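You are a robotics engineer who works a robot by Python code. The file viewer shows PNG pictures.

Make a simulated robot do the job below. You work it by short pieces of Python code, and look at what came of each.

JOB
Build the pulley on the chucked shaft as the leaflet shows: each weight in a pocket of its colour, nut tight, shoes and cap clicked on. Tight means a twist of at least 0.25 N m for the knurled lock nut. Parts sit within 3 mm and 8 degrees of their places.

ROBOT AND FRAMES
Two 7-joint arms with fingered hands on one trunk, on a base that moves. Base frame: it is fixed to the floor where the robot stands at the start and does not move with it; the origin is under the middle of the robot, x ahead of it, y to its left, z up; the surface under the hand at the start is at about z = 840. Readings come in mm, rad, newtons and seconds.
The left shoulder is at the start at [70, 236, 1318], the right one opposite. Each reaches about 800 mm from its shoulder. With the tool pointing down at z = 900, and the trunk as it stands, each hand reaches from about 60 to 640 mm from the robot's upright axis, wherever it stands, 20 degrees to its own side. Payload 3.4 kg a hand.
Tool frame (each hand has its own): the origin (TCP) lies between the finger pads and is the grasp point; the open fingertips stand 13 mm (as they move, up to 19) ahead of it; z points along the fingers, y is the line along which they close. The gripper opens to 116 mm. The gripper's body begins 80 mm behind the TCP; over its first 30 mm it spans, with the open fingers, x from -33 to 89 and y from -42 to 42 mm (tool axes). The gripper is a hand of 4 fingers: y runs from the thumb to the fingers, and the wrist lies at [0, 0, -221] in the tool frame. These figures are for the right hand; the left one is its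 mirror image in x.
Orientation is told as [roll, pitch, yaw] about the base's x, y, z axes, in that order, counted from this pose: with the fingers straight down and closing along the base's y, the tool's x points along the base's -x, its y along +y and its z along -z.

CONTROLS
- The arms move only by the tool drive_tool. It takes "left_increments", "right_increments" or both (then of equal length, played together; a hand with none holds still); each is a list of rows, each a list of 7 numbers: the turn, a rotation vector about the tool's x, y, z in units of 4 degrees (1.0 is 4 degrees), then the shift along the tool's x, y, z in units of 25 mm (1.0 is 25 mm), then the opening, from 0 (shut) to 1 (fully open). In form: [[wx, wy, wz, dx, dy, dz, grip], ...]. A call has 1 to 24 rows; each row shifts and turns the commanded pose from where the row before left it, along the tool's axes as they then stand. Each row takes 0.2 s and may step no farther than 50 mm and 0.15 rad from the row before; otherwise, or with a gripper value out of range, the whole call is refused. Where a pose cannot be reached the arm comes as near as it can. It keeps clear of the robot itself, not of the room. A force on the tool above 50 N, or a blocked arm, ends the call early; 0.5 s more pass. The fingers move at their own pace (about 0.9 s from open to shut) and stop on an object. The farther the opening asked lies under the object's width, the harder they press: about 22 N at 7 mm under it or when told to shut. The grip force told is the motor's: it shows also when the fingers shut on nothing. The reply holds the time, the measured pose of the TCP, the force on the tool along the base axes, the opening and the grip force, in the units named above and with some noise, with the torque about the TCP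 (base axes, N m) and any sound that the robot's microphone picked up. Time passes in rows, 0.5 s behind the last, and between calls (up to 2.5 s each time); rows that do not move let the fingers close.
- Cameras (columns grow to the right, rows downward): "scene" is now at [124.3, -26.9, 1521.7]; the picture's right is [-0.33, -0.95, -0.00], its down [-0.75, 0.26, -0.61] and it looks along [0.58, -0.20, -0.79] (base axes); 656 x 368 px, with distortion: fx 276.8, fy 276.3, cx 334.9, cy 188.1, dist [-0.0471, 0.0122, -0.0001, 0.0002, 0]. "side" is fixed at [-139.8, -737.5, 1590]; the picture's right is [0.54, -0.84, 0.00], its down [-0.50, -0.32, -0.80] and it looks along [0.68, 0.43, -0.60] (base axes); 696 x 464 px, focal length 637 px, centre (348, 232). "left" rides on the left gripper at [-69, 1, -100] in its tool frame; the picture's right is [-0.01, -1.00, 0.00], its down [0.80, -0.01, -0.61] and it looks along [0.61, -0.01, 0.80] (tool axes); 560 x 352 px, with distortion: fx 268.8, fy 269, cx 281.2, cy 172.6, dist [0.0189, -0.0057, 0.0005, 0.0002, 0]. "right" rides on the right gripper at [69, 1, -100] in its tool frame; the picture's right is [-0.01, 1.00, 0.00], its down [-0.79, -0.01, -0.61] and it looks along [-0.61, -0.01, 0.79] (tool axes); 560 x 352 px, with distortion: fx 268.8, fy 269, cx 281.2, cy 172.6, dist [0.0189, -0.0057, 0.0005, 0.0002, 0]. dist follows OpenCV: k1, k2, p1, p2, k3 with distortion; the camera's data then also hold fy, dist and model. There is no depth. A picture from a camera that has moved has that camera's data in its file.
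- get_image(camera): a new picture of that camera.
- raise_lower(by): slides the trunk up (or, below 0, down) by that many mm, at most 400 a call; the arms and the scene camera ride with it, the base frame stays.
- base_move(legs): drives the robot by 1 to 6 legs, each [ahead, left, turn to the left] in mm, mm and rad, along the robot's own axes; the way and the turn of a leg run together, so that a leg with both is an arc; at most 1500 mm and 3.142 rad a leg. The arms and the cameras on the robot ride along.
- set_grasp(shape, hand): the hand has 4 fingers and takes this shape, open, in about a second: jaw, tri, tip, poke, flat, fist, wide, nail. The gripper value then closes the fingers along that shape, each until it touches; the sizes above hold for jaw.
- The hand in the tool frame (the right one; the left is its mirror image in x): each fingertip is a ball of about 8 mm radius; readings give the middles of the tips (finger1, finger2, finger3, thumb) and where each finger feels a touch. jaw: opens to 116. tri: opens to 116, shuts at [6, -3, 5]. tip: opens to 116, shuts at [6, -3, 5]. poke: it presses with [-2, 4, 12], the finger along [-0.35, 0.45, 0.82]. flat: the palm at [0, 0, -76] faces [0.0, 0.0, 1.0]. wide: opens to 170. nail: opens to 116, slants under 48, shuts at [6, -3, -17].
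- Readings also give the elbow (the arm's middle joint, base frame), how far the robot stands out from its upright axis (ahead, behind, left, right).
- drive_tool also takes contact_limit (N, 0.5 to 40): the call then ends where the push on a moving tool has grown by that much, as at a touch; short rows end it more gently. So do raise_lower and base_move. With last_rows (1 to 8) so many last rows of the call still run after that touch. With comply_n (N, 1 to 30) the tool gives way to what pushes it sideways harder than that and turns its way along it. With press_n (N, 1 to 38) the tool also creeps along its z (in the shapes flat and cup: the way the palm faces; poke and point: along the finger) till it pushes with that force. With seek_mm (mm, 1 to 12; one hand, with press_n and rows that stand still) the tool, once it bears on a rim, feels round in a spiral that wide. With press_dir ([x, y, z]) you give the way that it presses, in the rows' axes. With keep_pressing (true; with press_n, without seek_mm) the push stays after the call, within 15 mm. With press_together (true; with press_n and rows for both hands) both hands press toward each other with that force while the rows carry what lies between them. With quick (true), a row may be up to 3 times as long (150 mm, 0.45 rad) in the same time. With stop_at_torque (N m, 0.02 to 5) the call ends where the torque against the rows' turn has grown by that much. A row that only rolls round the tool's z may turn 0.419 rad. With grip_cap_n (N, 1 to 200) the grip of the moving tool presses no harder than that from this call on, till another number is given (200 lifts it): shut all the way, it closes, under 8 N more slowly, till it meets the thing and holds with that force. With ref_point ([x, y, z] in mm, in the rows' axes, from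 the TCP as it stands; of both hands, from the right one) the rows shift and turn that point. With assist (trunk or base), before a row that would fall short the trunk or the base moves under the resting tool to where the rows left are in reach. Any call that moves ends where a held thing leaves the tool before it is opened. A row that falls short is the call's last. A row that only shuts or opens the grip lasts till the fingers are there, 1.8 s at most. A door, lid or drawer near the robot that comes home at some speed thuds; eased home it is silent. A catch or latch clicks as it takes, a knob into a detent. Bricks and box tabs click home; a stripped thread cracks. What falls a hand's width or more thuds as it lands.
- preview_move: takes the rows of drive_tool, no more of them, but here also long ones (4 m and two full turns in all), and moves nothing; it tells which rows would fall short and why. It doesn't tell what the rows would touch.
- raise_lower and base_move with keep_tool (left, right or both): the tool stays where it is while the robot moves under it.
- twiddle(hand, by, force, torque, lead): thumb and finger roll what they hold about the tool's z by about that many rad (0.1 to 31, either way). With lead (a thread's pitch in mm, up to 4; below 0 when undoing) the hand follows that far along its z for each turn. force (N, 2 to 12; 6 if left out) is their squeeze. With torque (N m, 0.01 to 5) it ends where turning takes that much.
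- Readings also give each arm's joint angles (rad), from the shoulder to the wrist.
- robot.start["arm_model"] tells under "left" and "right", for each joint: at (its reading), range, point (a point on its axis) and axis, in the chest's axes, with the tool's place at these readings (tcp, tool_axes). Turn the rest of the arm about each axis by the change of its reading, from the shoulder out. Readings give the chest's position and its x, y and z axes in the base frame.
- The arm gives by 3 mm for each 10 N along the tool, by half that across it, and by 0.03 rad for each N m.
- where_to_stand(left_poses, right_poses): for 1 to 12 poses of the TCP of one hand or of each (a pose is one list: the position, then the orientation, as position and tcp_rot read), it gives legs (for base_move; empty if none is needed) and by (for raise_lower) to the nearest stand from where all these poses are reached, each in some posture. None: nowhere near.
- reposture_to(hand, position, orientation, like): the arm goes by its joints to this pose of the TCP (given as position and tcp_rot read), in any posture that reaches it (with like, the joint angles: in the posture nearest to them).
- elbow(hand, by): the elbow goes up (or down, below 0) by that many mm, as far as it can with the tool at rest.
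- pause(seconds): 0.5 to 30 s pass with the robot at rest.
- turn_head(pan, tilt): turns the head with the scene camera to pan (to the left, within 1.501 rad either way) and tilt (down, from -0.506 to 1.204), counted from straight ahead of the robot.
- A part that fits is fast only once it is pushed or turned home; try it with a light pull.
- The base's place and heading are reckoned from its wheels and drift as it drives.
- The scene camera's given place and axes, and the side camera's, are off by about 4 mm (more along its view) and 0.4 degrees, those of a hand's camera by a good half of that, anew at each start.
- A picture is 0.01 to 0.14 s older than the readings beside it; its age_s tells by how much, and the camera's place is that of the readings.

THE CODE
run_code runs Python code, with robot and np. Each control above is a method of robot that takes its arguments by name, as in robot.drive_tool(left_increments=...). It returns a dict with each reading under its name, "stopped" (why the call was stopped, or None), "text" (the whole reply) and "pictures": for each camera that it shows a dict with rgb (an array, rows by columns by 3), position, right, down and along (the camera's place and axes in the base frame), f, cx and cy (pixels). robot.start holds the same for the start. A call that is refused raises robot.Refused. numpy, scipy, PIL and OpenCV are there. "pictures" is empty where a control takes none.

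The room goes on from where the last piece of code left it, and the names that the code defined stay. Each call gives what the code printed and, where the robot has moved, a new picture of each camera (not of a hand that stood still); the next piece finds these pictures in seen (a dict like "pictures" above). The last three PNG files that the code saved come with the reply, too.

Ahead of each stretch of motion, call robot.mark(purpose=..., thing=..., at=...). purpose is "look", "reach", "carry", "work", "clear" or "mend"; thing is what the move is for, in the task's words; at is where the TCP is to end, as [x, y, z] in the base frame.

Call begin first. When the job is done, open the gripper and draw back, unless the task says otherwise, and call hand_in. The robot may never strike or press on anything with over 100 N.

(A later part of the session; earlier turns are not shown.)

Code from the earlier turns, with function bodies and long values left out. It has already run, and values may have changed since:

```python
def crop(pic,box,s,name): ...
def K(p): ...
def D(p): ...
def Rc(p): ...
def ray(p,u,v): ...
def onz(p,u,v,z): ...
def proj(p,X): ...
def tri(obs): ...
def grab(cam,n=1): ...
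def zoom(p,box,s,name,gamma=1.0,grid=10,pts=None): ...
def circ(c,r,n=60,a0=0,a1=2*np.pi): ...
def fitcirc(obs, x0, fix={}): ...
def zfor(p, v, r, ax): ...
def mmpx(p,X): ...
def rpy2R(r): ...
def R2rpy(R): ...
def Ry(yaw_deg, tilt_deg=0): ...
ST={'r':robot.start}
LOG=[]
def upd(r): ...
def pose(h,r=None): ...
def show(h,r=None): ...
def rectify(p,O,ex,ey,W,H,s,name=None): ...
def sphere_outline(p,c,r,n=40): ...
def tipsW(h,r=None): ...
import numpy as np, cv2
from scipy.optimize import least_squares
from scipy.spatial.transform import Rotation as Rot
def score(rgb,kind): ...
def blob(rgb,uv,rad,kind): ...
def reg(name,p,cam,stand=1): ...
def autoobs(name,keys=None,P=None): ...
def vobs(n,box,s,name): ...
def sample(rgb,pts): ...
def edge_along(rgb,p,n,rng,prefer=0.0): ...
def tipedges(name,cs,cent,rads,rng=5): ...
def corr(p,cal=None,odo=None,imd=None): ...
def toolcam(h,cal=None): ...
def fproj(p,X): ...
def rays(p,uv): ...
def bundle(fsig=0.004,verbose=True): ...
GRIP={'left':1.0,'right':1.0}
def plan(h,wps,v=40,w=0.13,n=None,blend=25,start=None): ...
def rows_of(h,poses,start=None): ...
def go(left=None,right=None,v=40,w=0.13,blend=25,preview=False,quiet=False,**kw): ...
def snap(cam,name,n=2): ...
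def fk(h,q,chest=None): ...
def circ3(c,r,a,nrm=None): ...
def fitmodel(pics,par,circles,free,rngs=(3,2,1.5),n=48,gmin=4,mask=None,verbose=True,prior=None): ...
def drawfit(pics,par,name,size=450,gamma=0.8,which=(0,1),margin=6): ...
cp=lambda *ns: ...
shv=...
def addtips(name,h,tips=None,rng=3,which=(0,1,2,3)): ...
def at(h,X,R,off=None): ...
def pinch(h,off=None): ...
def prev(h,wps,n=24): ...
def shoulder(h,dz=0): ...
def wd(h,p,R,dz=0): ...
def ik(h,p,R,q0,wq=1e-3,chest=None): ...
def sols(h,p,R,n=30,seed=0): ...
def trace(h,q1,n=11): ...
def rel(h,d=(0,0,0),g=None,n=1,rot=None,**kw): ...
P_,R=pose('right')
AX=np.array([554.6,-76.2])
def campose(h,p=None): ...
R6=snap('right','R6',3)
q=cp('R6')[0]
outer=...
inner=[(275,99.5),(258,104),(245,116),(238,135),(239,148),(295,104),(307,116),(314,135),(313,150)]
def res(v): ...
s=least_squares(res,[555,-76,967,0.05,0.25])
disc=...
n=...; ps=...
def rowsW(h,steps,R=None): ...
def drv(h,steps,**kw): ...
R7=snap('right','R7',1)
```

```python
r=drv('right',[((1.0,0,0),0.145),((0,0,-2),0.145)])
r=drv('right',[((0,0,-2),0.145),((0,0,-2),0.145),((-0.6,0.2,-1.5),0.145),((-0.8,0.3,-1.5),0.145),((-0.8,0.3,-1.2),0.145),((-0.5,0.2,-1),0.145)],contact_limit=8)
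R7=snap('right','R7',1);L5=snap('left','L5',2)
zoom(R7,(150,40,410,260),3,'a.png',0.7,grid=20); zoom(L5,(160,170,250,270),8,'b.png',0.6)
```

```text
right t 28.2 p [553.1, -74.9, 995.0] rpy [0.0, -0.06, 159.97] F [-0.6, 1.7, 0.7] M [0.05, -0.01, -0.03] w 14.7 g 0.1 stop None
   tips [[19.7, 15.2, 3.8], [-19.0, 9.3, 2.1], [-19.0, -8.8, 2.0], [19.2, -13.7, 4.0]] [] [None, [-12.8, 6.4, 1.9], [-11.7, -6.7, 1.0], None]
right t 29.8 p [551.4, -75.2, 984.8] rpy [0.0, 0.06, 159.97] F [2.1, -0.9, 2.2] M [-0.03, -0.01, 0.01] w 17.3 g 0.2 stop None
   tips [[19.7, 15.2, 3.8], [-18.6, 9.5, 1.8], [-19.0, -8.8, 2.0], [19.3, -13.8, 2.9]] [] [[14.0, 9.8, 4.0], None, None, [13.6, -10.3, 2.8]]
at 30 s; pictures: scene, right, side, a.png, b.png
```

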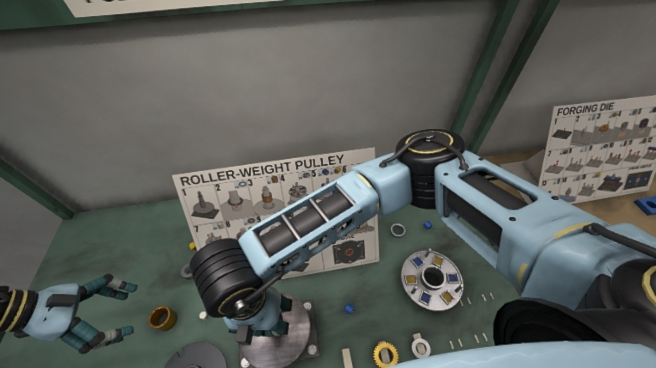

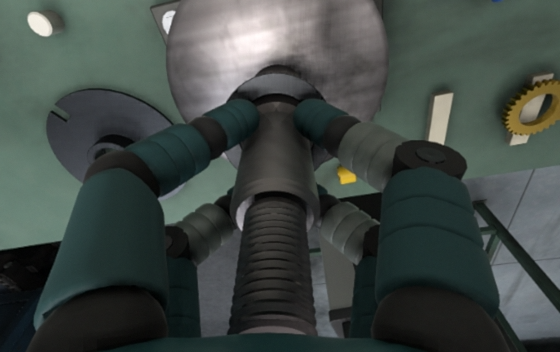

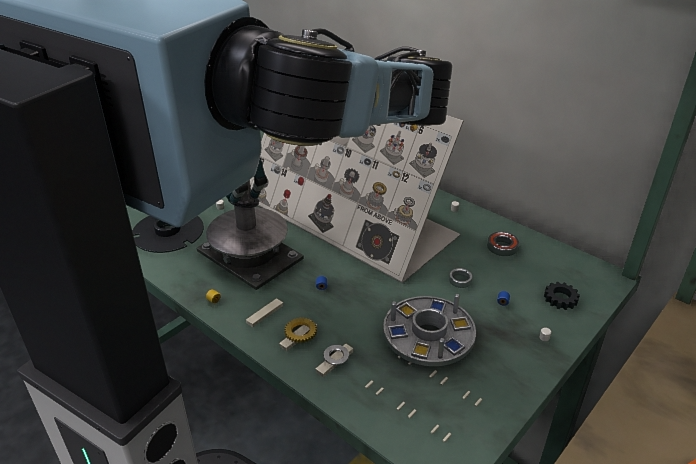

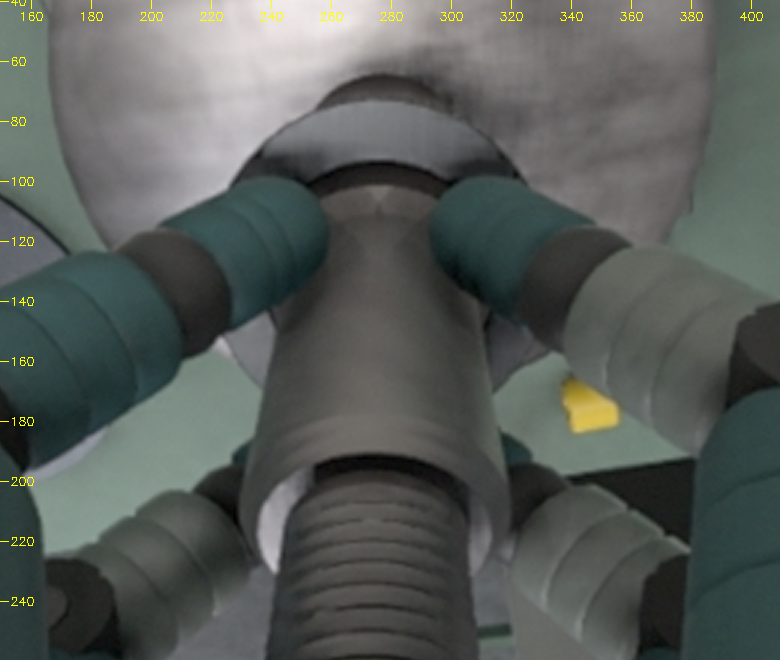

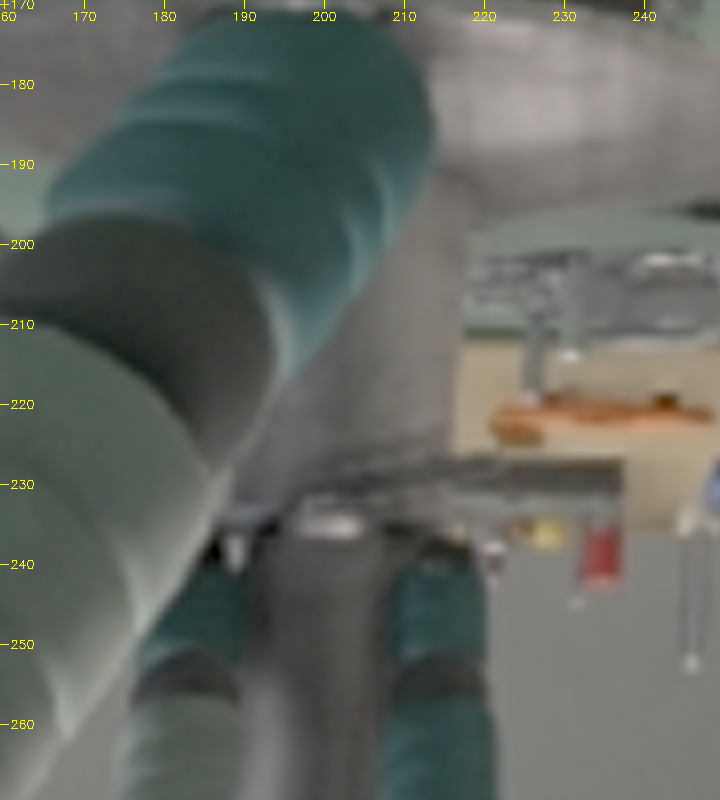

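```python
r=drv('right',[((1.0,-0.4,-0.5),0.145),((0.8,-0.3,-1),0.145),((0,0,-1.2),0.145),((0,0,-1.2),0.145),((-0.5,0.2,-1),0.145),((-0.5,0.2,-1),0.145),((-0.5,0.2,-1),0.145),((-0.4,0.1,-1),0.145)],contact_limit=5)
R7=snap('right','R7',1);L5=snap('left','L5',2)
zoom(R7,(150,40,410,352),3,'a.png',0.7,grid=20); zoom(L5,(160,170,250,330),6,'b.png',0.6)
```

```text
right t 31.6 p [554.1, -75.3, 978.9] rpy [0.0, 0.06, 159.97] F [2.6, -0.7, 4.2] M [-0.03, -0.04, 0.02] w 15.3 g 0.1 stop None
   tips [[18.5, 13.9, 5.3], [-18.6, 9.5, 1.8], [-19.0, -8.8, 2.0], [18.4, -13.2, 3.1]] [] [[14.8, 9.7, 5.5], None, None, [15.6, -9.4, 5.2]]
at 32 s; pictures: scene, right, side, a.png, b.png
```

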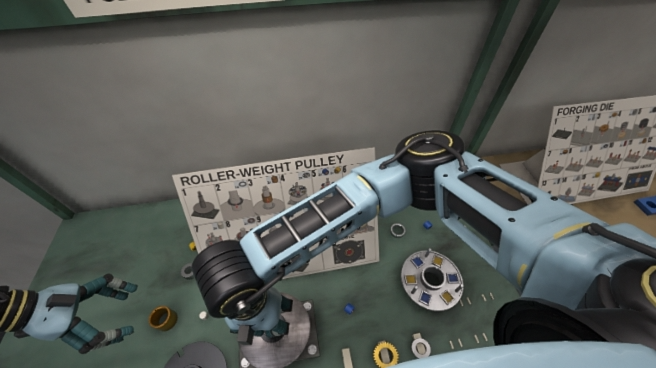

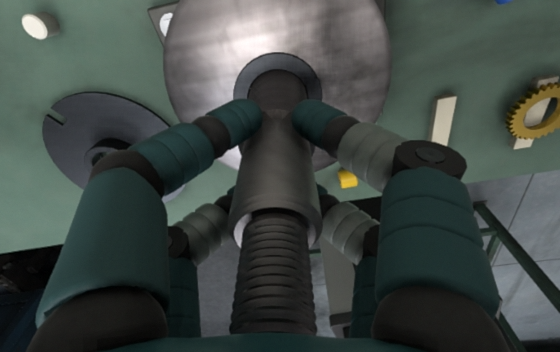

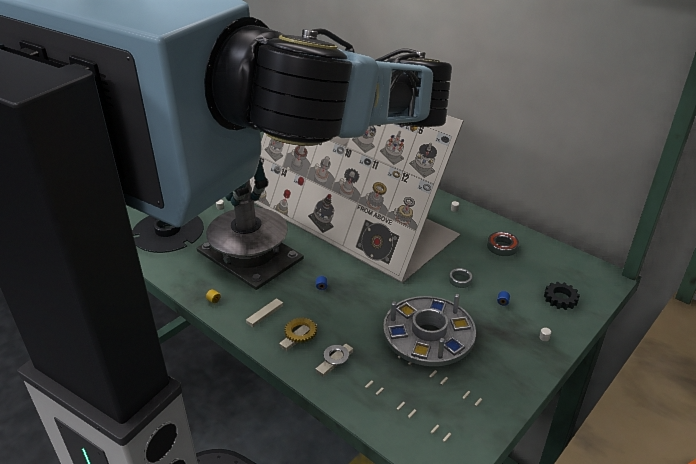

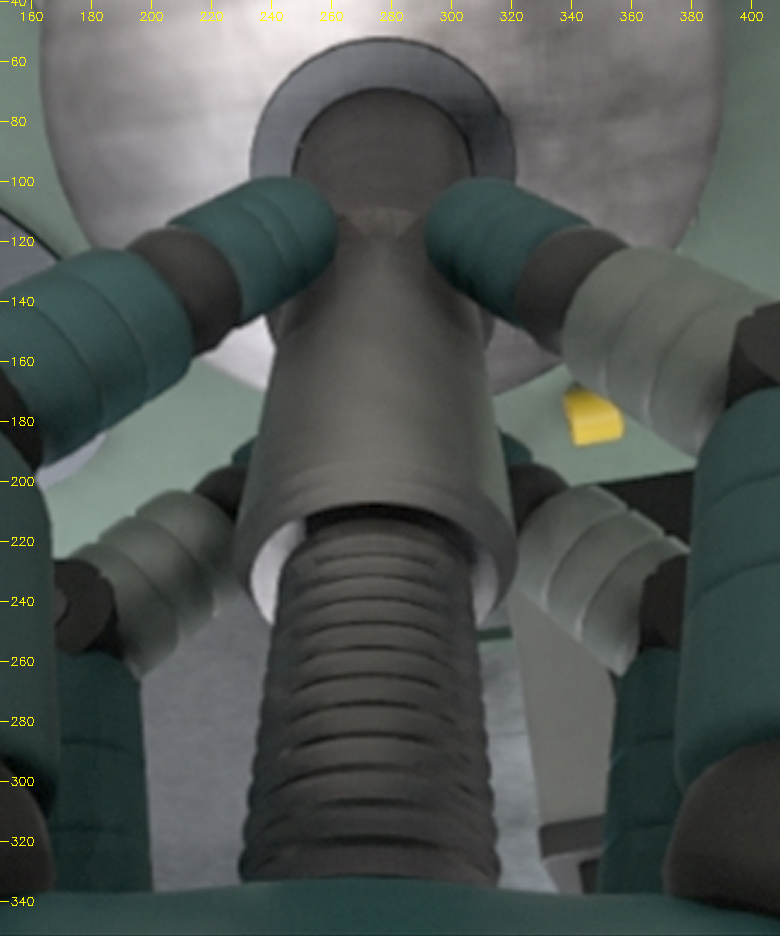

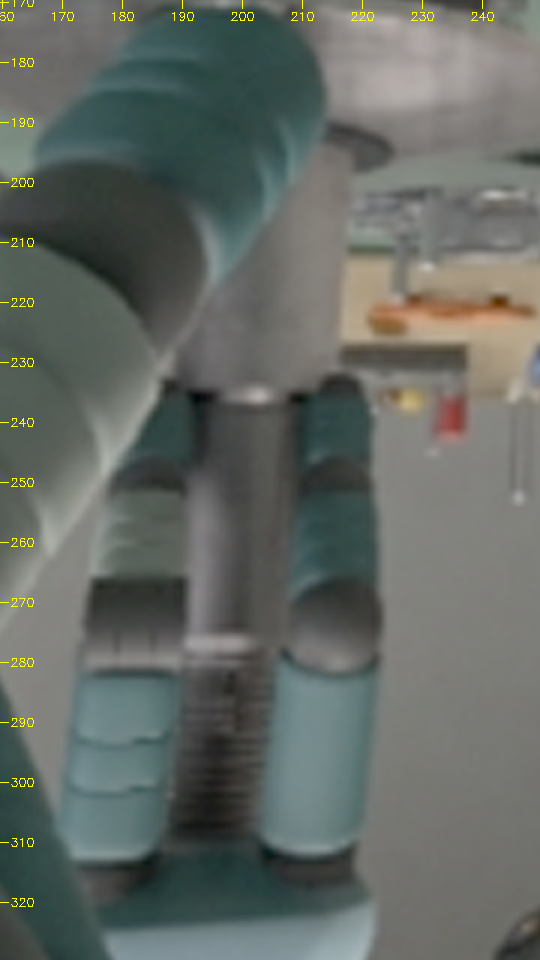

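```python
ps=cp('L2','L1','C2')
bush=fitmodel(ps,dict(x=662.5,y=162.7,zt=876.4,ro=22.5,ri=18.8),[('zt','ro','far'),('zt','ri','all')],['x','y','zt','ro','ri'],rngs=(2,1.5,1)); drawfit(ps,bush,'a.png')
ps=cp('R7')
w=fitmodel(ps,dict(x=554.6,y=-76.2,zt=909,ro=27.4),[('zt','ro',[(-95,95)])],['x','y','zt'],rngs=(4,2,1.5)); drawfit(ps,w,'b.png')
# sheave features
q=cp('C1','R0','S0','L1')
sc=np.array([shv['x'],shv['y']])
for n,o in dict(A=[(q[2],393.5,302.5),(q[0],414,286.5),(q[3],392,100.5)],B=[(q[2],456.7,295),(q[0],428.5,249.5),(q[1],239.7,166)],C=[(q[2],441.5,339.3),(q[0],460,285.3)]).items():
    X,e=tri(o); d=X[:2]-sc; print(n,X,np.hypot(*d).round(1),np.degrees(np.arctan2(d[1],d[0])).round(1),e)
for n,o in dict(Abase=[(q[2],393,318.5),(q[0],411,292.5)],yelA=[(q[2],405.5,309),(q[0],409.3,279.2),(q[1],267.5,143.5)],blueA=[(q[2],397.5,330.5),(q[0],424.3,297.6),(q[1],262.2,124.7)],yelC=[(q[2],421,349),(q[0],445.8,297),(q[1],240,118.5)]).items():
    X,e=tri(o); d=X[:2]-sc; print(n,X,np.hypot(*d).round(1),np.degrees(np.arctan2(d[1],d[0])).round(1),e)
```

```text
{'x': 663.3, 'y': 163.23, 'zt': 877.72, 'ro': 18.54, 'ri': 18.58} n 216 mad 0.26
{'x': 556.23, 'y': -76.36, 'zt': 915.34, 'ro': 27.4} n 25 mad 0.08
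A [ 536.6 -395.7  892.9] 62.6 101.7 [array([-0.2, -0.6]), array([0.4, 0.7]), array([ 0.4, -0.7])]
B [ 607.5 -474.7  892.4] 60.9 -16.9 [array([0.2, 0.1]), array([0.1, 0. ]), array([0.2, 0.1])]
C [ 505.3 -496.8  891.6] 59.3 -137.8 [array([ 0.1, -0.1]), array([-0. ,  0.1])]
Abase [ 536.7 -396.4  856. ] 61.9 101.7 [array([-0.3,  0.2]), array([ 0.1, -0.2])]
yelA [ 564.4 -406.2  860.3] 53.1 73.5 [array([0.6, 0.1]), array([0.3, 0.3]), array([0.5, 0.2])]
blueA [ 514.1 -418.   859.6] 52.5 132.0 [array([0.1, 0. ]), array([-0. ,  0.2]), array([-0. ,  0.1])]
yelC [ 498.8 -467.6  858.7] 51.5 -168.2 [array([-0.2,  0.3]), array([ 0.2, -0.1]), array([0.1, 0.2])]
at 32 s; pictures: a.png, b.png
```

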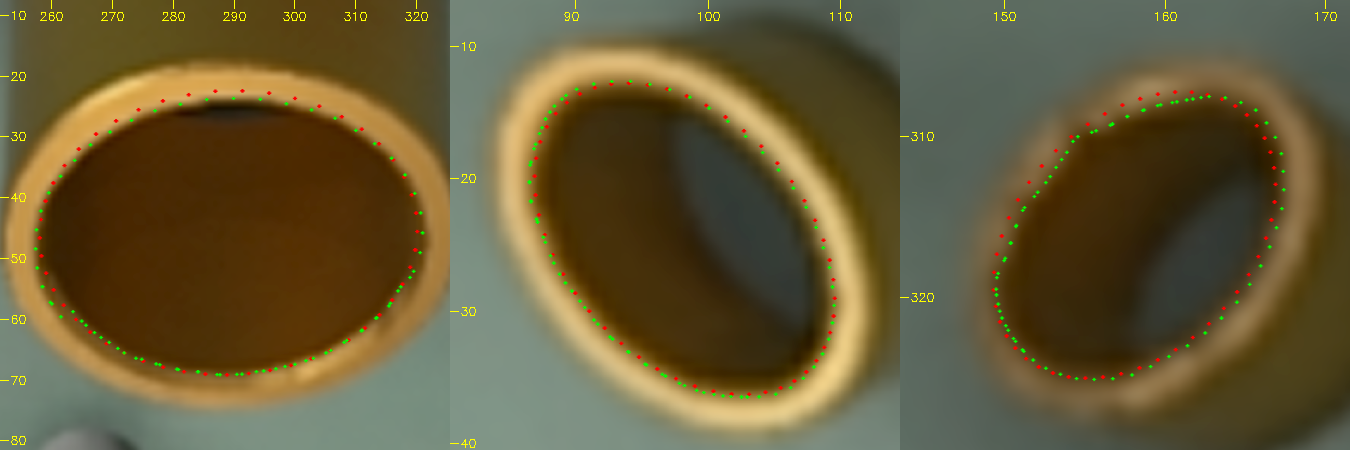

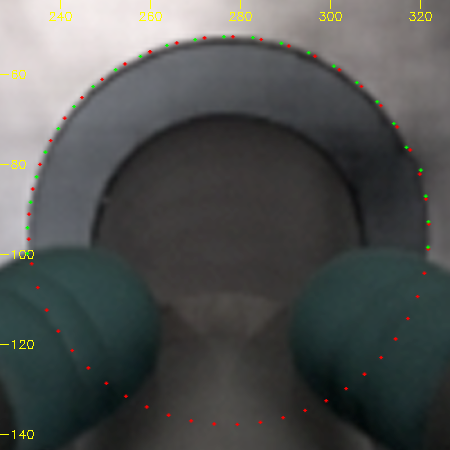

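```python
LF=dict(br=np.array([637.7,-358.3,846.]),bl=np.array([697.3,57.5,846.]),tr=np.array([785.8,-379.3,1106.]))
def d_rect(X,O,a,b):
    la,lb=np.linalg.norm(a),np.linalg.norm(b); a=a/la;b=b/lb; Y=X-O
    s=np.clip(Y@a,0,la);t=np.clip(Y@b,0,lb); return np.linalg.norm(Y-s[:,None]*a-t[:,None]*b,axis=1)
def handpts(h,g):
    y=g*58+8; P=[]
    for sx in(-19,19):
        for sy in(-1,1):
            ky=30+0.55*y
            for t in np.linspace(0,1,4): P.append([sx,sy*(y+(ky-y)*t),4.8-45*t,8+2*t])
            for t in (0.5,1): P.append([sx,sy*(ky+(28-ky)*t),-40-40*t,10])
    for z in(-90,-105,-120):
        for x in(-23,0,23):
            for y_ in(-32,0,32): P.append([x,y_,z,10])
    for x,z in((50,-100),(69,-100),(74,-95),(69,-112)):
        for y_ in(-12,12): P.append([x,y_,z,15])
    for z in(-150,-185): P.append([0,0,z,38])
    P.append([0,0,-221,52])
    P=np.array(P,float)
    if h=='left': P[:,0]*=-1
    return P
def clear(h,poses,extra=None):
    out=dict(leaf=1e9,shaft=1e9,table=1e9,disc=1e9,wall=1e9); wds=[]
    for p,R,g in poses:
        H=handpts(h,g); X=p+H[:,:3]@R.T; rr=H[:,3]
        out['leaf']=min(out['leaf'],(d_rect(X,LF['br'],LF['bl']-LF['br'],LF['tr']-LF['br'])-rr).min()-2)
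        rho=np.hypot(*(X[:,:2]-AX).T)
        for r_,z0,z1 in((17,905,969),(14,969,1020),(10,1020,1058)):
            out['shaft']=min(out['shaft'],(np.hypot(np.maximum(rho-r_,0),np.maximum(np.maximum(X[:,2]-z1,z0-X[:,2]),0))-rr).min())
        out['disc']=min(out['disc'],(np.hypot(np.maximum(rho-75,0),np.maximum(X[:,2]-DISC['z'],0))-rr).min())
        out['table']=min(out['table'],(X[:,2]-840-rr).min())
        out['wall']=min(out['wall'],(WALL-(X[:,0]*np.cos(-.152)+X[:,1]*np.sin(-.152))-rr).min())
        wds.append(wd(h,p,R))
    print(h,'clear',{k:round(v) for k,v in out.items()},'wrist dist',round(min(wds)),round(max(wds)))
DISC={'z':908}; WALL=975
FP={'right':np.array([-18.7,0,4.8]),'left':np.array([18.7,0,4.8])}
Rb=Ry(90,25); Xb=np.array([663.2,163.2,869.])
wl=[(at('left',Xb+[0,6,30],Rb,FP['left']),Rb,0.56,14),(at('left',Xb,Rb,FP['left']),Rb,0.56,8)]
Rv=Ry(151,-43); Xv=np.array([549.3,-457,869.5])
p0=pose('right')[0]
wr=[([554.5,-76,990],None,0.42,6),([554.5,-76,1085],None,0.42,30),(at('right',[560,-270,1040],Ry(155,-25)),Ry(155,-25),0.6),(at('right',Xv-Rv[:,2]*60,Rv),Rv,0.68)]
clear('right',plan('right',wr,n=60)); clear('left',plan('left',wl,n=20))
go(left=wl,right=wr,preview=True);
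```

```text
right clear {'leaf': 57, 'shaft': 2, 'table': 65, 'disc': 59, 'wall': 141} wrist dist 293 460
left clear {'leaf': 97, 'shaft': 226, 'table': 5, 'disc': 166, 'wall': 285} wrist dist 417 437
18 rows; every row is in reach
left fingertips at the last pose, as now bent (base frame): [[621.0, 197.0, 853.0], [621.0, 162.0, 869.0], [703.0, 163.0, 870.0], [703.0, 197.0, 853.0]]
right fingertips at the last pose, as now bent (base frame): [[577.0, -490.0, 911.0], [555.0, -473.0, 939.0], [565.0, -457.0, 939.0], [590.0, -466.0, 912.0]]
at 32 s; pictures: scene, side
```

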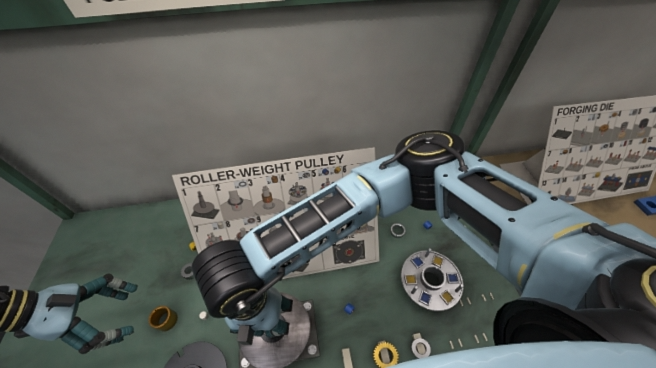

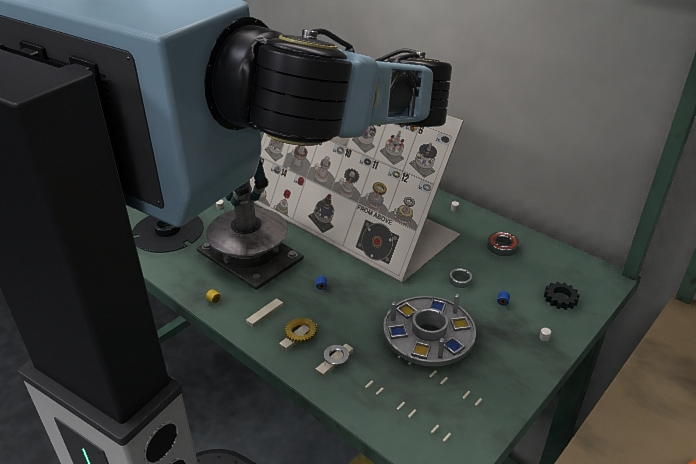

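```python
wr=[([554.5,-76,990],None,0.42,6),([554.5,-76,1098],None,0.42,30),(at('right',[560,-270,1050],Ry(155,-25)),Ry(155,-25),0.6),(at('right',Xv-Rv[:,2]*60,Rv),Rv,0.68)]
pl=plan('right',wr,n=80); clear('right',[x for x in pl if x[0][2]>1040 or x[0][1]<-100])
robot.mark(purpose='reach',thing='bush and pocket sheave',at=[float(x) for x in wl[-1][0]])
r=go(left=wl,right=wr)
L6=snap('left','L6',2);R8=snap('right','R8',3);C3=snap('scene','C3',2)
zoom(L6,(130,60,430,300),3.5,'a.png',0.7,grid=20); zoom(R8,(0,0,560,352),2.5,'b.png',0.7,grid=20)
```

```text
right clear {'leaf': 59, 'shaft': 19, 'table': 65, 'disc': 123, 'wall': 141} wrist dist 291 460
left t 36.7 p [662.5, 181.9, 866.2] rpy [-0.17, 25.15, 90.01] F [-1.6, 0.6, 0.6] M [0.02, 0.09, 0.0] w 66.6 g 0.1 stop None
   err [-0.7 -0.3  0.8] [-0.15, -0.16, 0.08] tips [[-19.2, 41.2, 5.2], [18.9, 40.4, 5.2], [19.2, -41.7, 4.3], [-18.9, -41.3, 4.4]] q [1.333, 1.239, -2.11, 1.637, -1.117, 0.7, 0.028]
right t 36.7 p [573.0, -473.0, 926.0] rpy [0.23, -43.14, 150.92] F [0.2, -0.4, 0.3] M [-0.01, 0.0, 0.02] w 77.6 g 0.1 stop None
   err [-3.  -1.2 -3.6] [-0.08, 0.21, 0.07] tips [[18.7, 47.1, 4.4], [-20.1, 47.1, 4.4], [-19.3, -46.8, 3.5], [18.4, -46.7, 4.7]] q [0.843, 1.197, -1.372, 1.525, -1.276, 1.616, -0.827]
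["left joints allow a turn about the tool's z of: [2.967, -3.142]", "right joints allow a turn about the tool's z of: [3.84, -2.094]"]
at 37 s; pictures: scene, right, left, side, a.png, b.png
```

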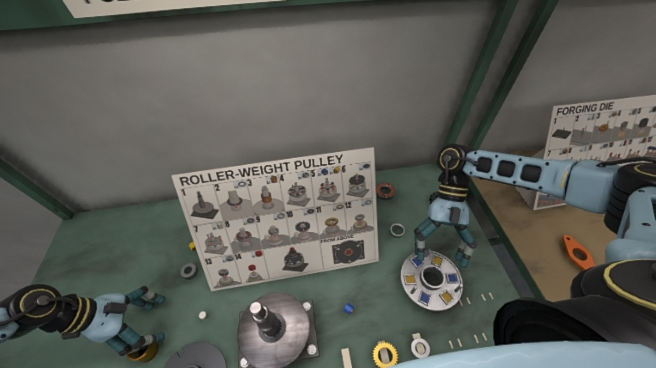

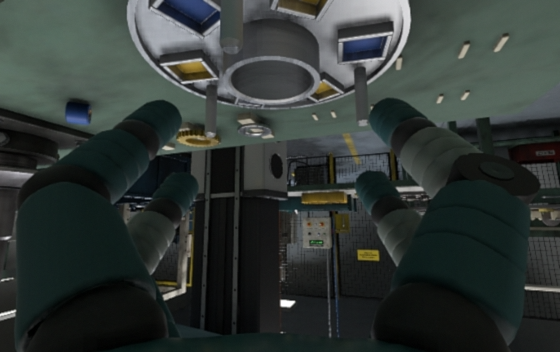

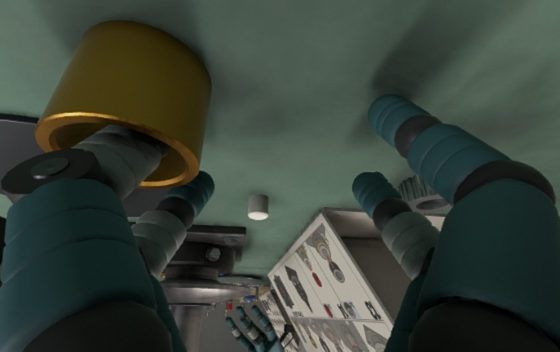

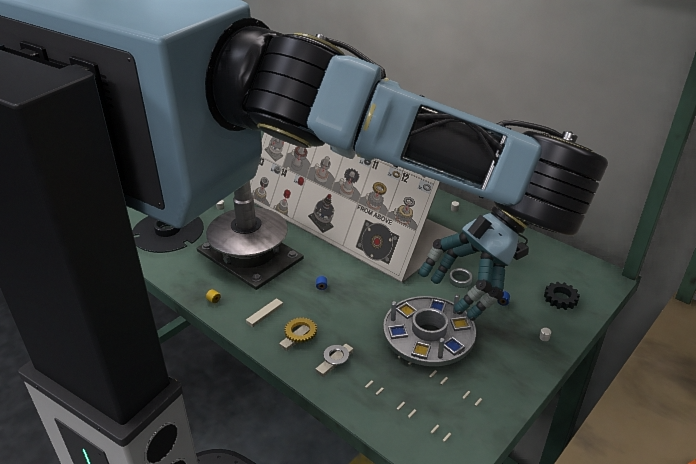

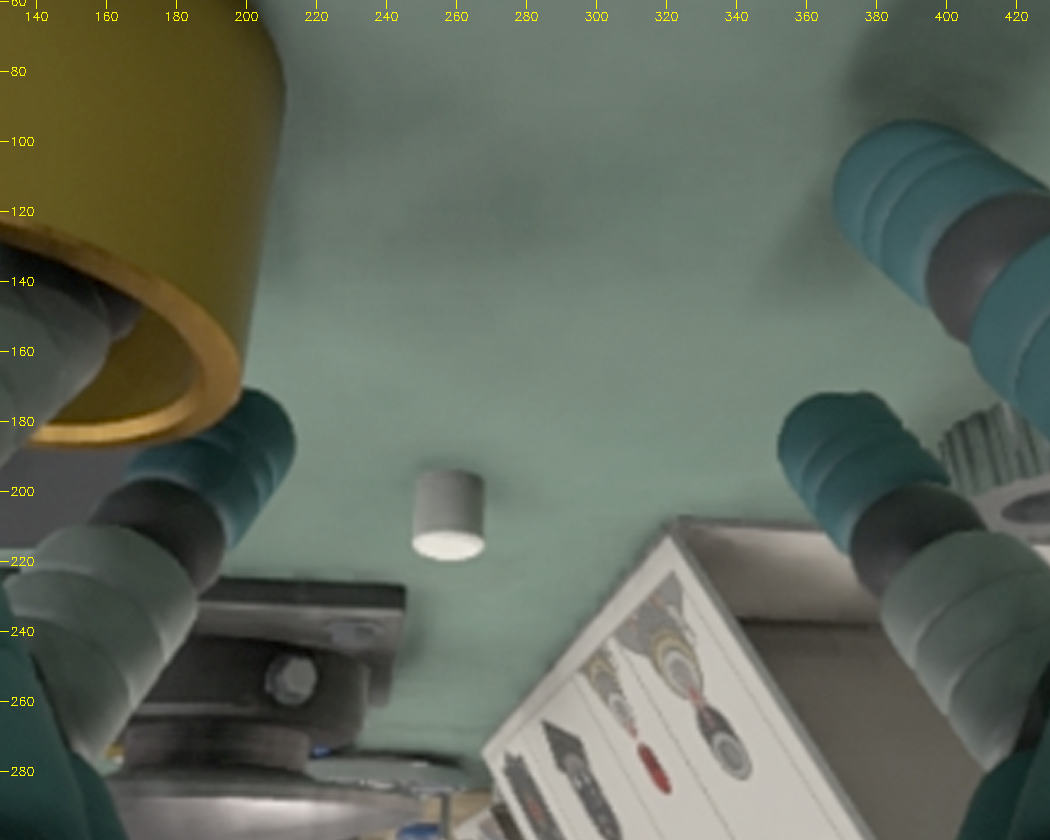

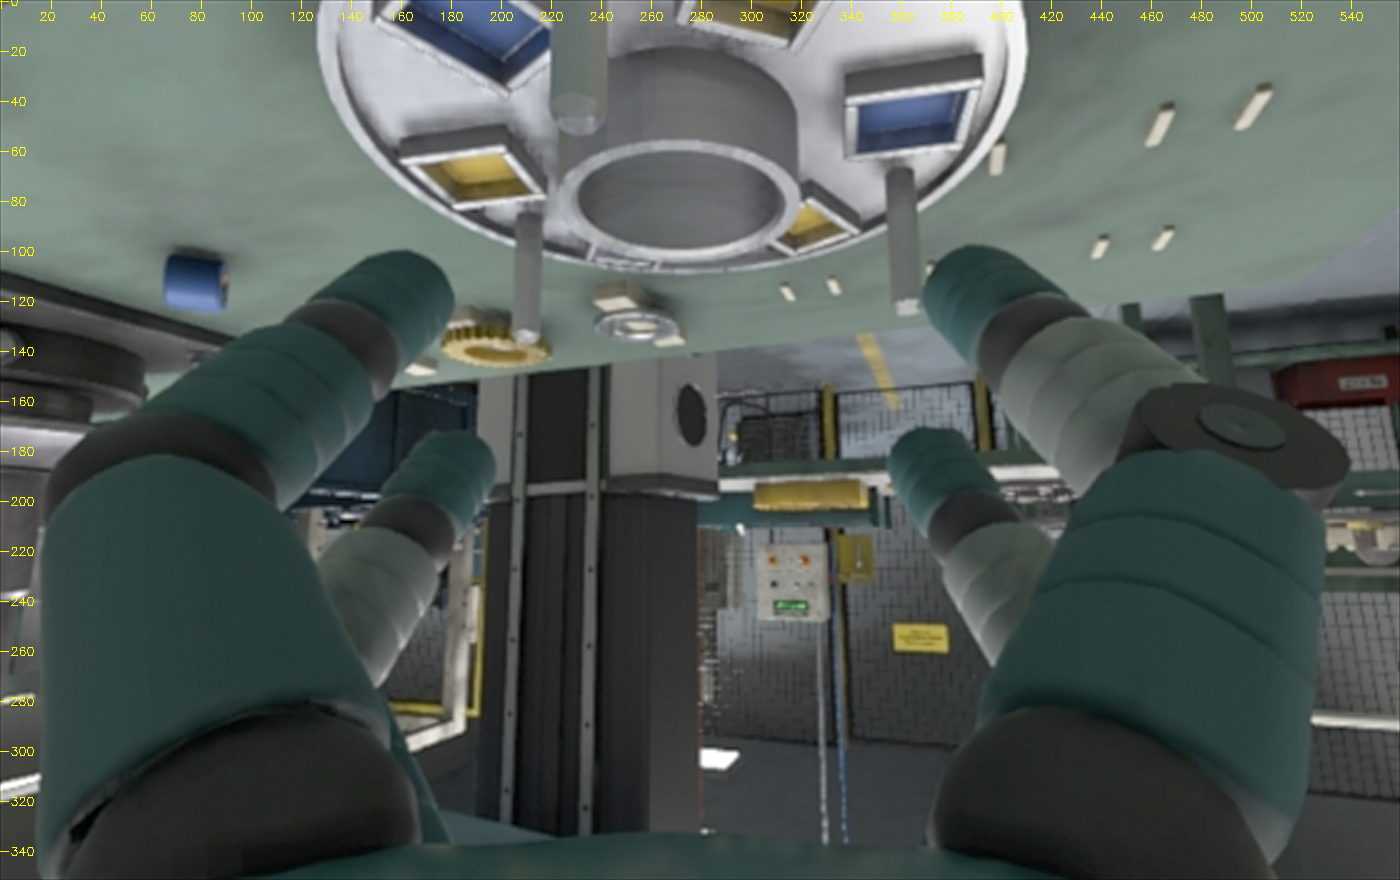

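```python
prevr=LOG[-2]; st=pose('left',prevr); print(st[0],prevr['left_tcp_rot'],prevr['left_joint angles'],prevr['clock'])
pl=plan('left',wl,n=18,start=st)
for p,R,g in pl: print(p,np.degrees(R2rpy(R)),round(g,2))
print(ST['r']['text'])
C3=snap('scene','C3',3); L6=snap('left','L6',3)
zoom(C3,(100,270,240,368),8,'a.png',0.7); zoom(L6,(0,0,300,260),4,'b.png',0.7,grid=20)
```

```text
[660.7 191.2 959.6] [-0.002, 0.613, 1.568] [1.501, 1.459, -2.054, 1.744, -0.953, 0.955, -0.098] 31.6
[660.8 191.  956.1] [-0.1 34.6 89.8] 0.56
[661.1 190.7 949. ] [-0.1 33.5 89.9] 0.56
[661.4 190.4 941.9] [-0.1 32.3 89.9] 0.56
[661.7 190.  934.9] [-0.1 31.2 89.9] 0.56
[661.9 189.7 927.8] [-0.1 30.1 89.9] 0.56
[662.2 189.4 920.8] [-0.  29.  89.9] 0.56
[662.5 189.  913.8] [-0.  27.9 90. ] 0.56
[662.7 188.6 907.3] [-0.  26.8 90. ] 0.56
[662.9 188.1 901.3] [-0.  25.7 90. ] 0.56
[663.  187.5 895.7] [ 0. 25. 90.] 0.56
[663.1 186.9 890.6] [ 0. 25. 90.] 0.56
[663.2 186.2 886. ] [ 0. 25. 90.] 0.56
[663.2 185.5 881.9] [ 0. 25. 90.] 0.56
[663.2 184.7 877.9] [ 0. 25. 90.] 0.56
[663.2 183.9 874. ] [ 0. 25. 90.] 0.56
[663.2 183.1 870. ] [ 0. 25. 90.] 0.56
[663.2 182.5 866.8] [ 0. 25. 90.] 0.56
[663.2 182.2 865.4] [ 0. 25. 90.] 0.56
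clock: 36.7
left_position: [662.5, 181.9, 866.2]
left_tcp_rot: [-0.003, 0.439, 1.571]
left_wrist_force: [-1.6, 0.6, 0.6]
left_moment: [0.02, 0.09, 0.0]
left_width: 66.6
left_grasp_force: 0.1
left_shape: tip
left_fingertips: [[-19.2, 41.2, 5.2], [18.9, 40.4, 5.2], [19.2, -41.7, 4.3], [-18.9, -41.3, 4.4]]
left_touch: [[-16.3, 35.9, 7.3], -, -, -]
left_joint angles: [1.333, 1.239, -2.11, 1.637, -1.117, 0.7, 0.028]
left_elbow: [455.3, 352.4, 1279.0]
right_position: [573.0, -473.0, 926.0]
right_tcp_rot: [0.004, -0.753, 2.634]
right_wrist_force: [0.2, -0.4, 0.3]
right_moment: [-0.01, 0.0, 0.02]
right_width: 77.6
right_grasp_force: 0.1
right_shape: jaw
right_fingertips: [[18.7, 47.1, 4.4], [-20.1, 47.1, 4.4], [-19.3, -46.8, 3.5], [18.4, -46.7, 4.7]]
right_joint angles: [0.843, 1.197, -1.372, 1.525, -1.276, 1.616, -0.827]
right_elbow: [450.9, -613.8, 1238.0]
left joints allow a turn about the tool's z of: [2.967, -3.142]
right joints allow a turn about the tool's z of: [3.84, -2.094]
trunk travel left (down, up): [-825.0, 115.0]
robot x, y, heading: [279.0, -138.8, -0.003]
stands out: [479.0, 263.0, 552.0, 542.0]
chest position: [279.8, -133.9, 1319.4]
chest axes: [[1.0, 0.0011, -0.0017], [-0.0011, 1.0, -0.0001], [0.0017, 0.0001, 1.0]]
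head pan, tilt: [-0.332, 0.911]
at 37 s; pictures: a.png, b.png
```

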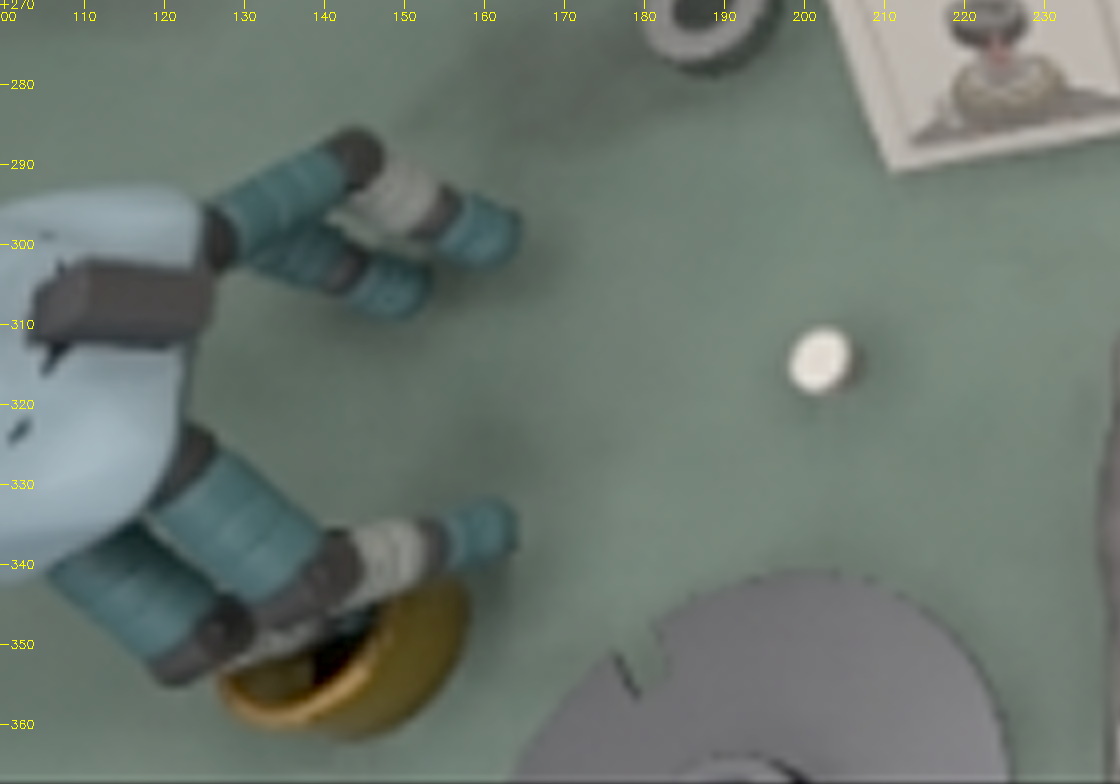

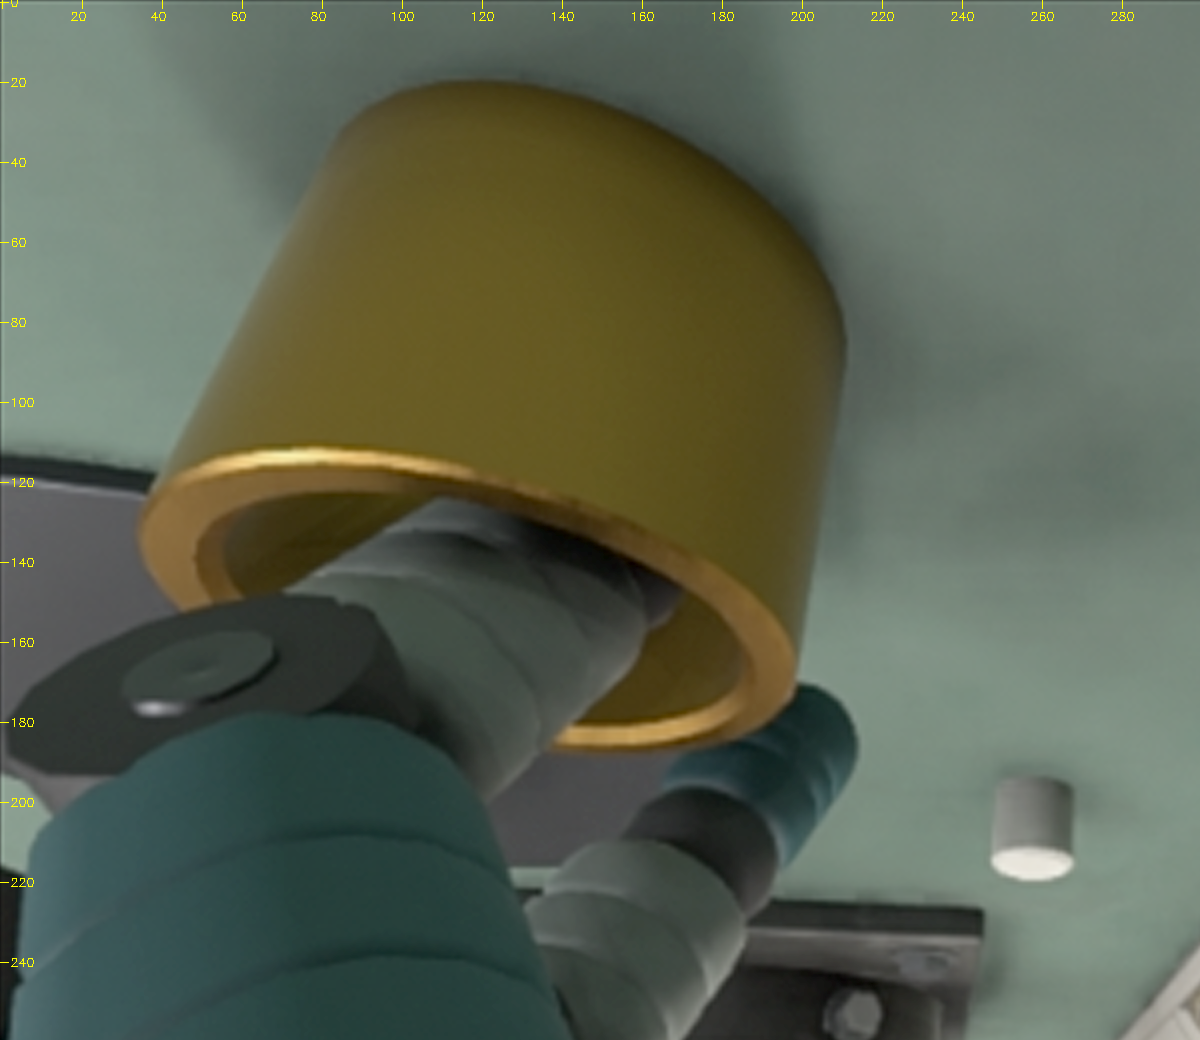

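```python
q=corr(L6)
outer=[(34.5,134),(38,120),(50,113.5),(80,110.7),(110,113.5),(140,123),(170,138),(190,155),(198.5,168),(195,177),(180,184.5),(160,186.3),(46,151)]
def res(v):
    d=rays(q,outer); t=(v[2]-q['position'][2])/d[:,2]; X=q['position']+d*t[:,None]; return np.linalg.norm(X[:,:2]-v[:2],axis=1)-22.3
s=least_squares(res,[613,202,876]); print(s.x,np.std(s.fun))
robot.mark(purpose='mend',thing='bush',at=[640,205,915])
p,R=pose('left')
r=go(left=[(p+[-6,10,34],None,None,9),([s.x[0]+22,s.x[1]+12,918],None,None,12),(at('left',[s.x[0],s.x[1]+6,917],Rb,FP['left']),Rb,None,12)],blend=8)
L7=snap('left','L7',2);C3=snap('scene','C3',2)
zoom(L7,(130,0,430,240),3.5,'a.png',0.7,grid=20)
```

```text
[611.  202.3 877.9] 0.4859279304778687
left t 39.9 p [610.9, 227.1, 913.7] rpy [0.11, 25.04, 90.18] F [0.6, 0.6, 0.8] M [0.01, 0.01, 0.01] w 66.2 g 0.0 stop None
   err [-0.1 -0.2  0.3] [-0.04, 0.1, 0.14] tips [[-18.7, 39.9, 5.1], [18.9, 40.4, 5.2], [19.2, -41.7, 4.3], [-18.9, -41.3, 4.4]] q [1.414, 1.562, -2.077, 1.838, -1.223, 0.859, -0.005]
["left joints allow a turn about the tool's z of: [2.967, -2.967]"]
at 40 s; pictures: scene, left, side, a.png
```

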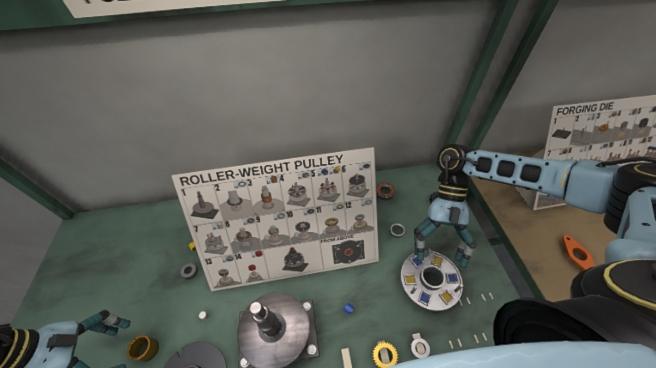

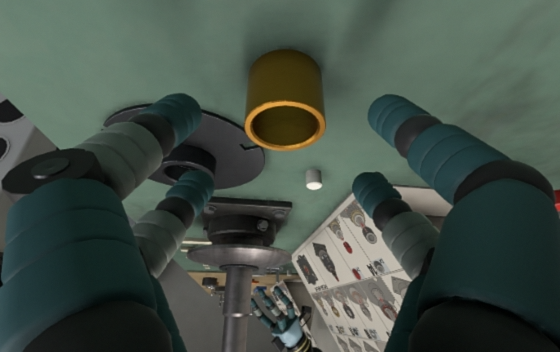

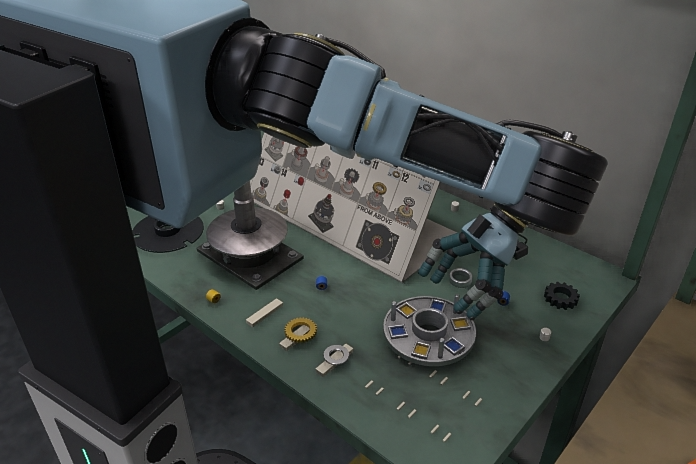

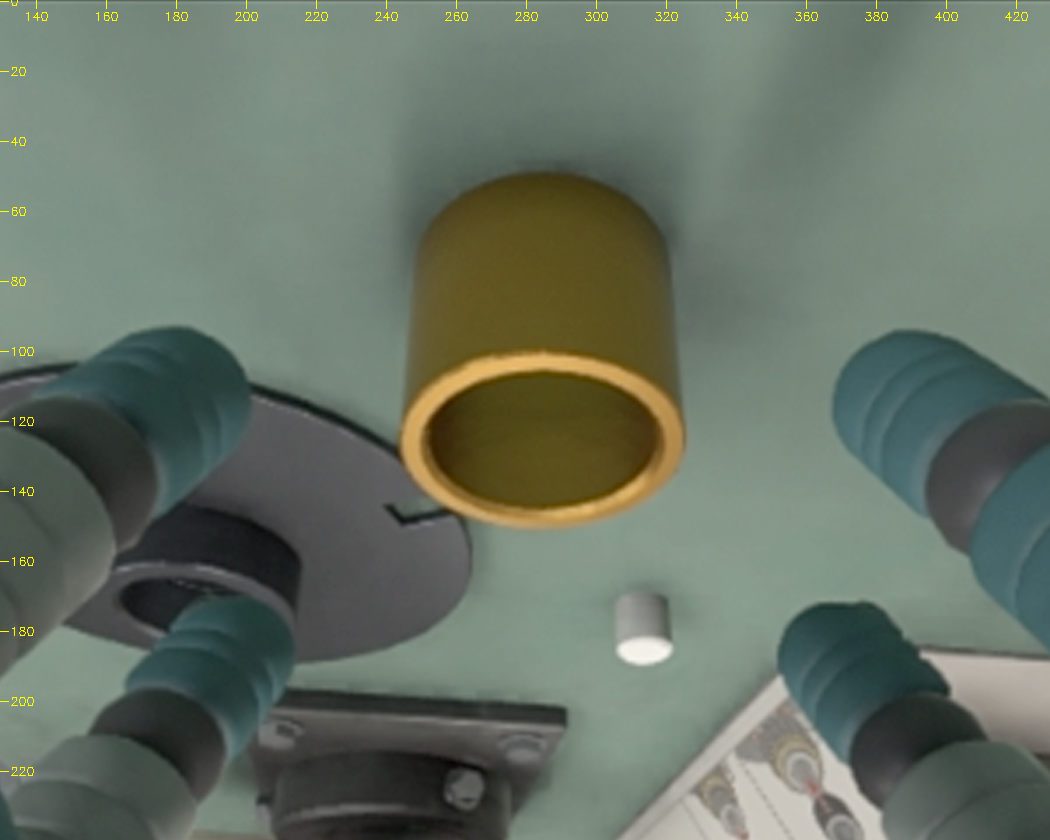

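```python
ps=cp('L7')
b=fitmodel(ps,dict(x=611,y=202.3,zt=877.5,zb=840.5,ro=22.3,ri=18),[('zt','ro','far'),('zb','ro',[(-70,70)]),('zt','ri','near')],['x','y','ro','ri','zt'],rngs=(4,2,1.5),prior={'zt':0.5}); drawfit(ps,b,'a.png')
Xb=np.array([b['x'],b['y'],869.5])
robot.mark(purpose='reach',thing='bush',at=[float(x) for x in at('left',Xb,Rb,FP['left'])])
r=go(left=[(at('left',Xb,Rb,FP['left']),Rb,0.56,10)])
L8=snap('left','L8',2)
ps=cp('L8')
b2=fitmodel(ps,b,[('zt','ro','far'),('zb','ro',[(-70,70)]),('zt','ri','near')],['x','y','zt','zb'],rngs=(4,2,1.5),prior={'zt':1,'zb':1}); drawfit(ps,b2,'b.png',600,margin=60)
P_,R=campose('left',L8); print('far pinch by camera',P_+R@FP['left'])
```

```text
{'x': 613.47, 'y': 200.74, 'zt': 878.19, 'zb': 840.5, 'ro': 22.64, 'ri': 19.31} n 68 mad 0.12
left t 41.7 p [614.3, 219.8, 865.0] rpy [0.11, 25.04, 90.18] F [-1.3, -0.1, 0.9] M [0.02, -0.03, -0.01] w 66.2 g 0.0 stop None
   err [ 0.8  0.1 -0.9] [-0.04, 0.1, 0.14] tips [[-18.7, 39.9, 5.1], [18.9, 40.4, 5.2], [19.2, -41.7, 4.3], [-18.9, -41.3, 4.4]] q [1.302, 1.419, -2.115, 1.714, -1.133, 0.71, -0.086]
["left joints allow a turn about the tool's z of: [2.793, -3.142]"]
Traceback (most recent call last):
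  File "code48", line 9, in <module>
    b2=fitmodel(ps,b,[('zt','ro','far'),('zb','ro',[(-70,70)]),('zt','ri','near')],['x','y','zt','zb'],rngs=(4,2,1.5),prior={'zt':1,'zb':1}); drawfit(ps,b2,'b.png',600,margin=60)
  File "code15", line 40, in fitmodel
    if verbose: print({k:round(float(v),2) for k,v in par.items()},'n',len(s.fun),'mad %.2f'%np.median(abs(s.fun)))
                               ~~~~~^^^
TypeError: float() argument must be a string or a real number, not 'list'
at 42 s; pictures: scene, left, side, a.png
```

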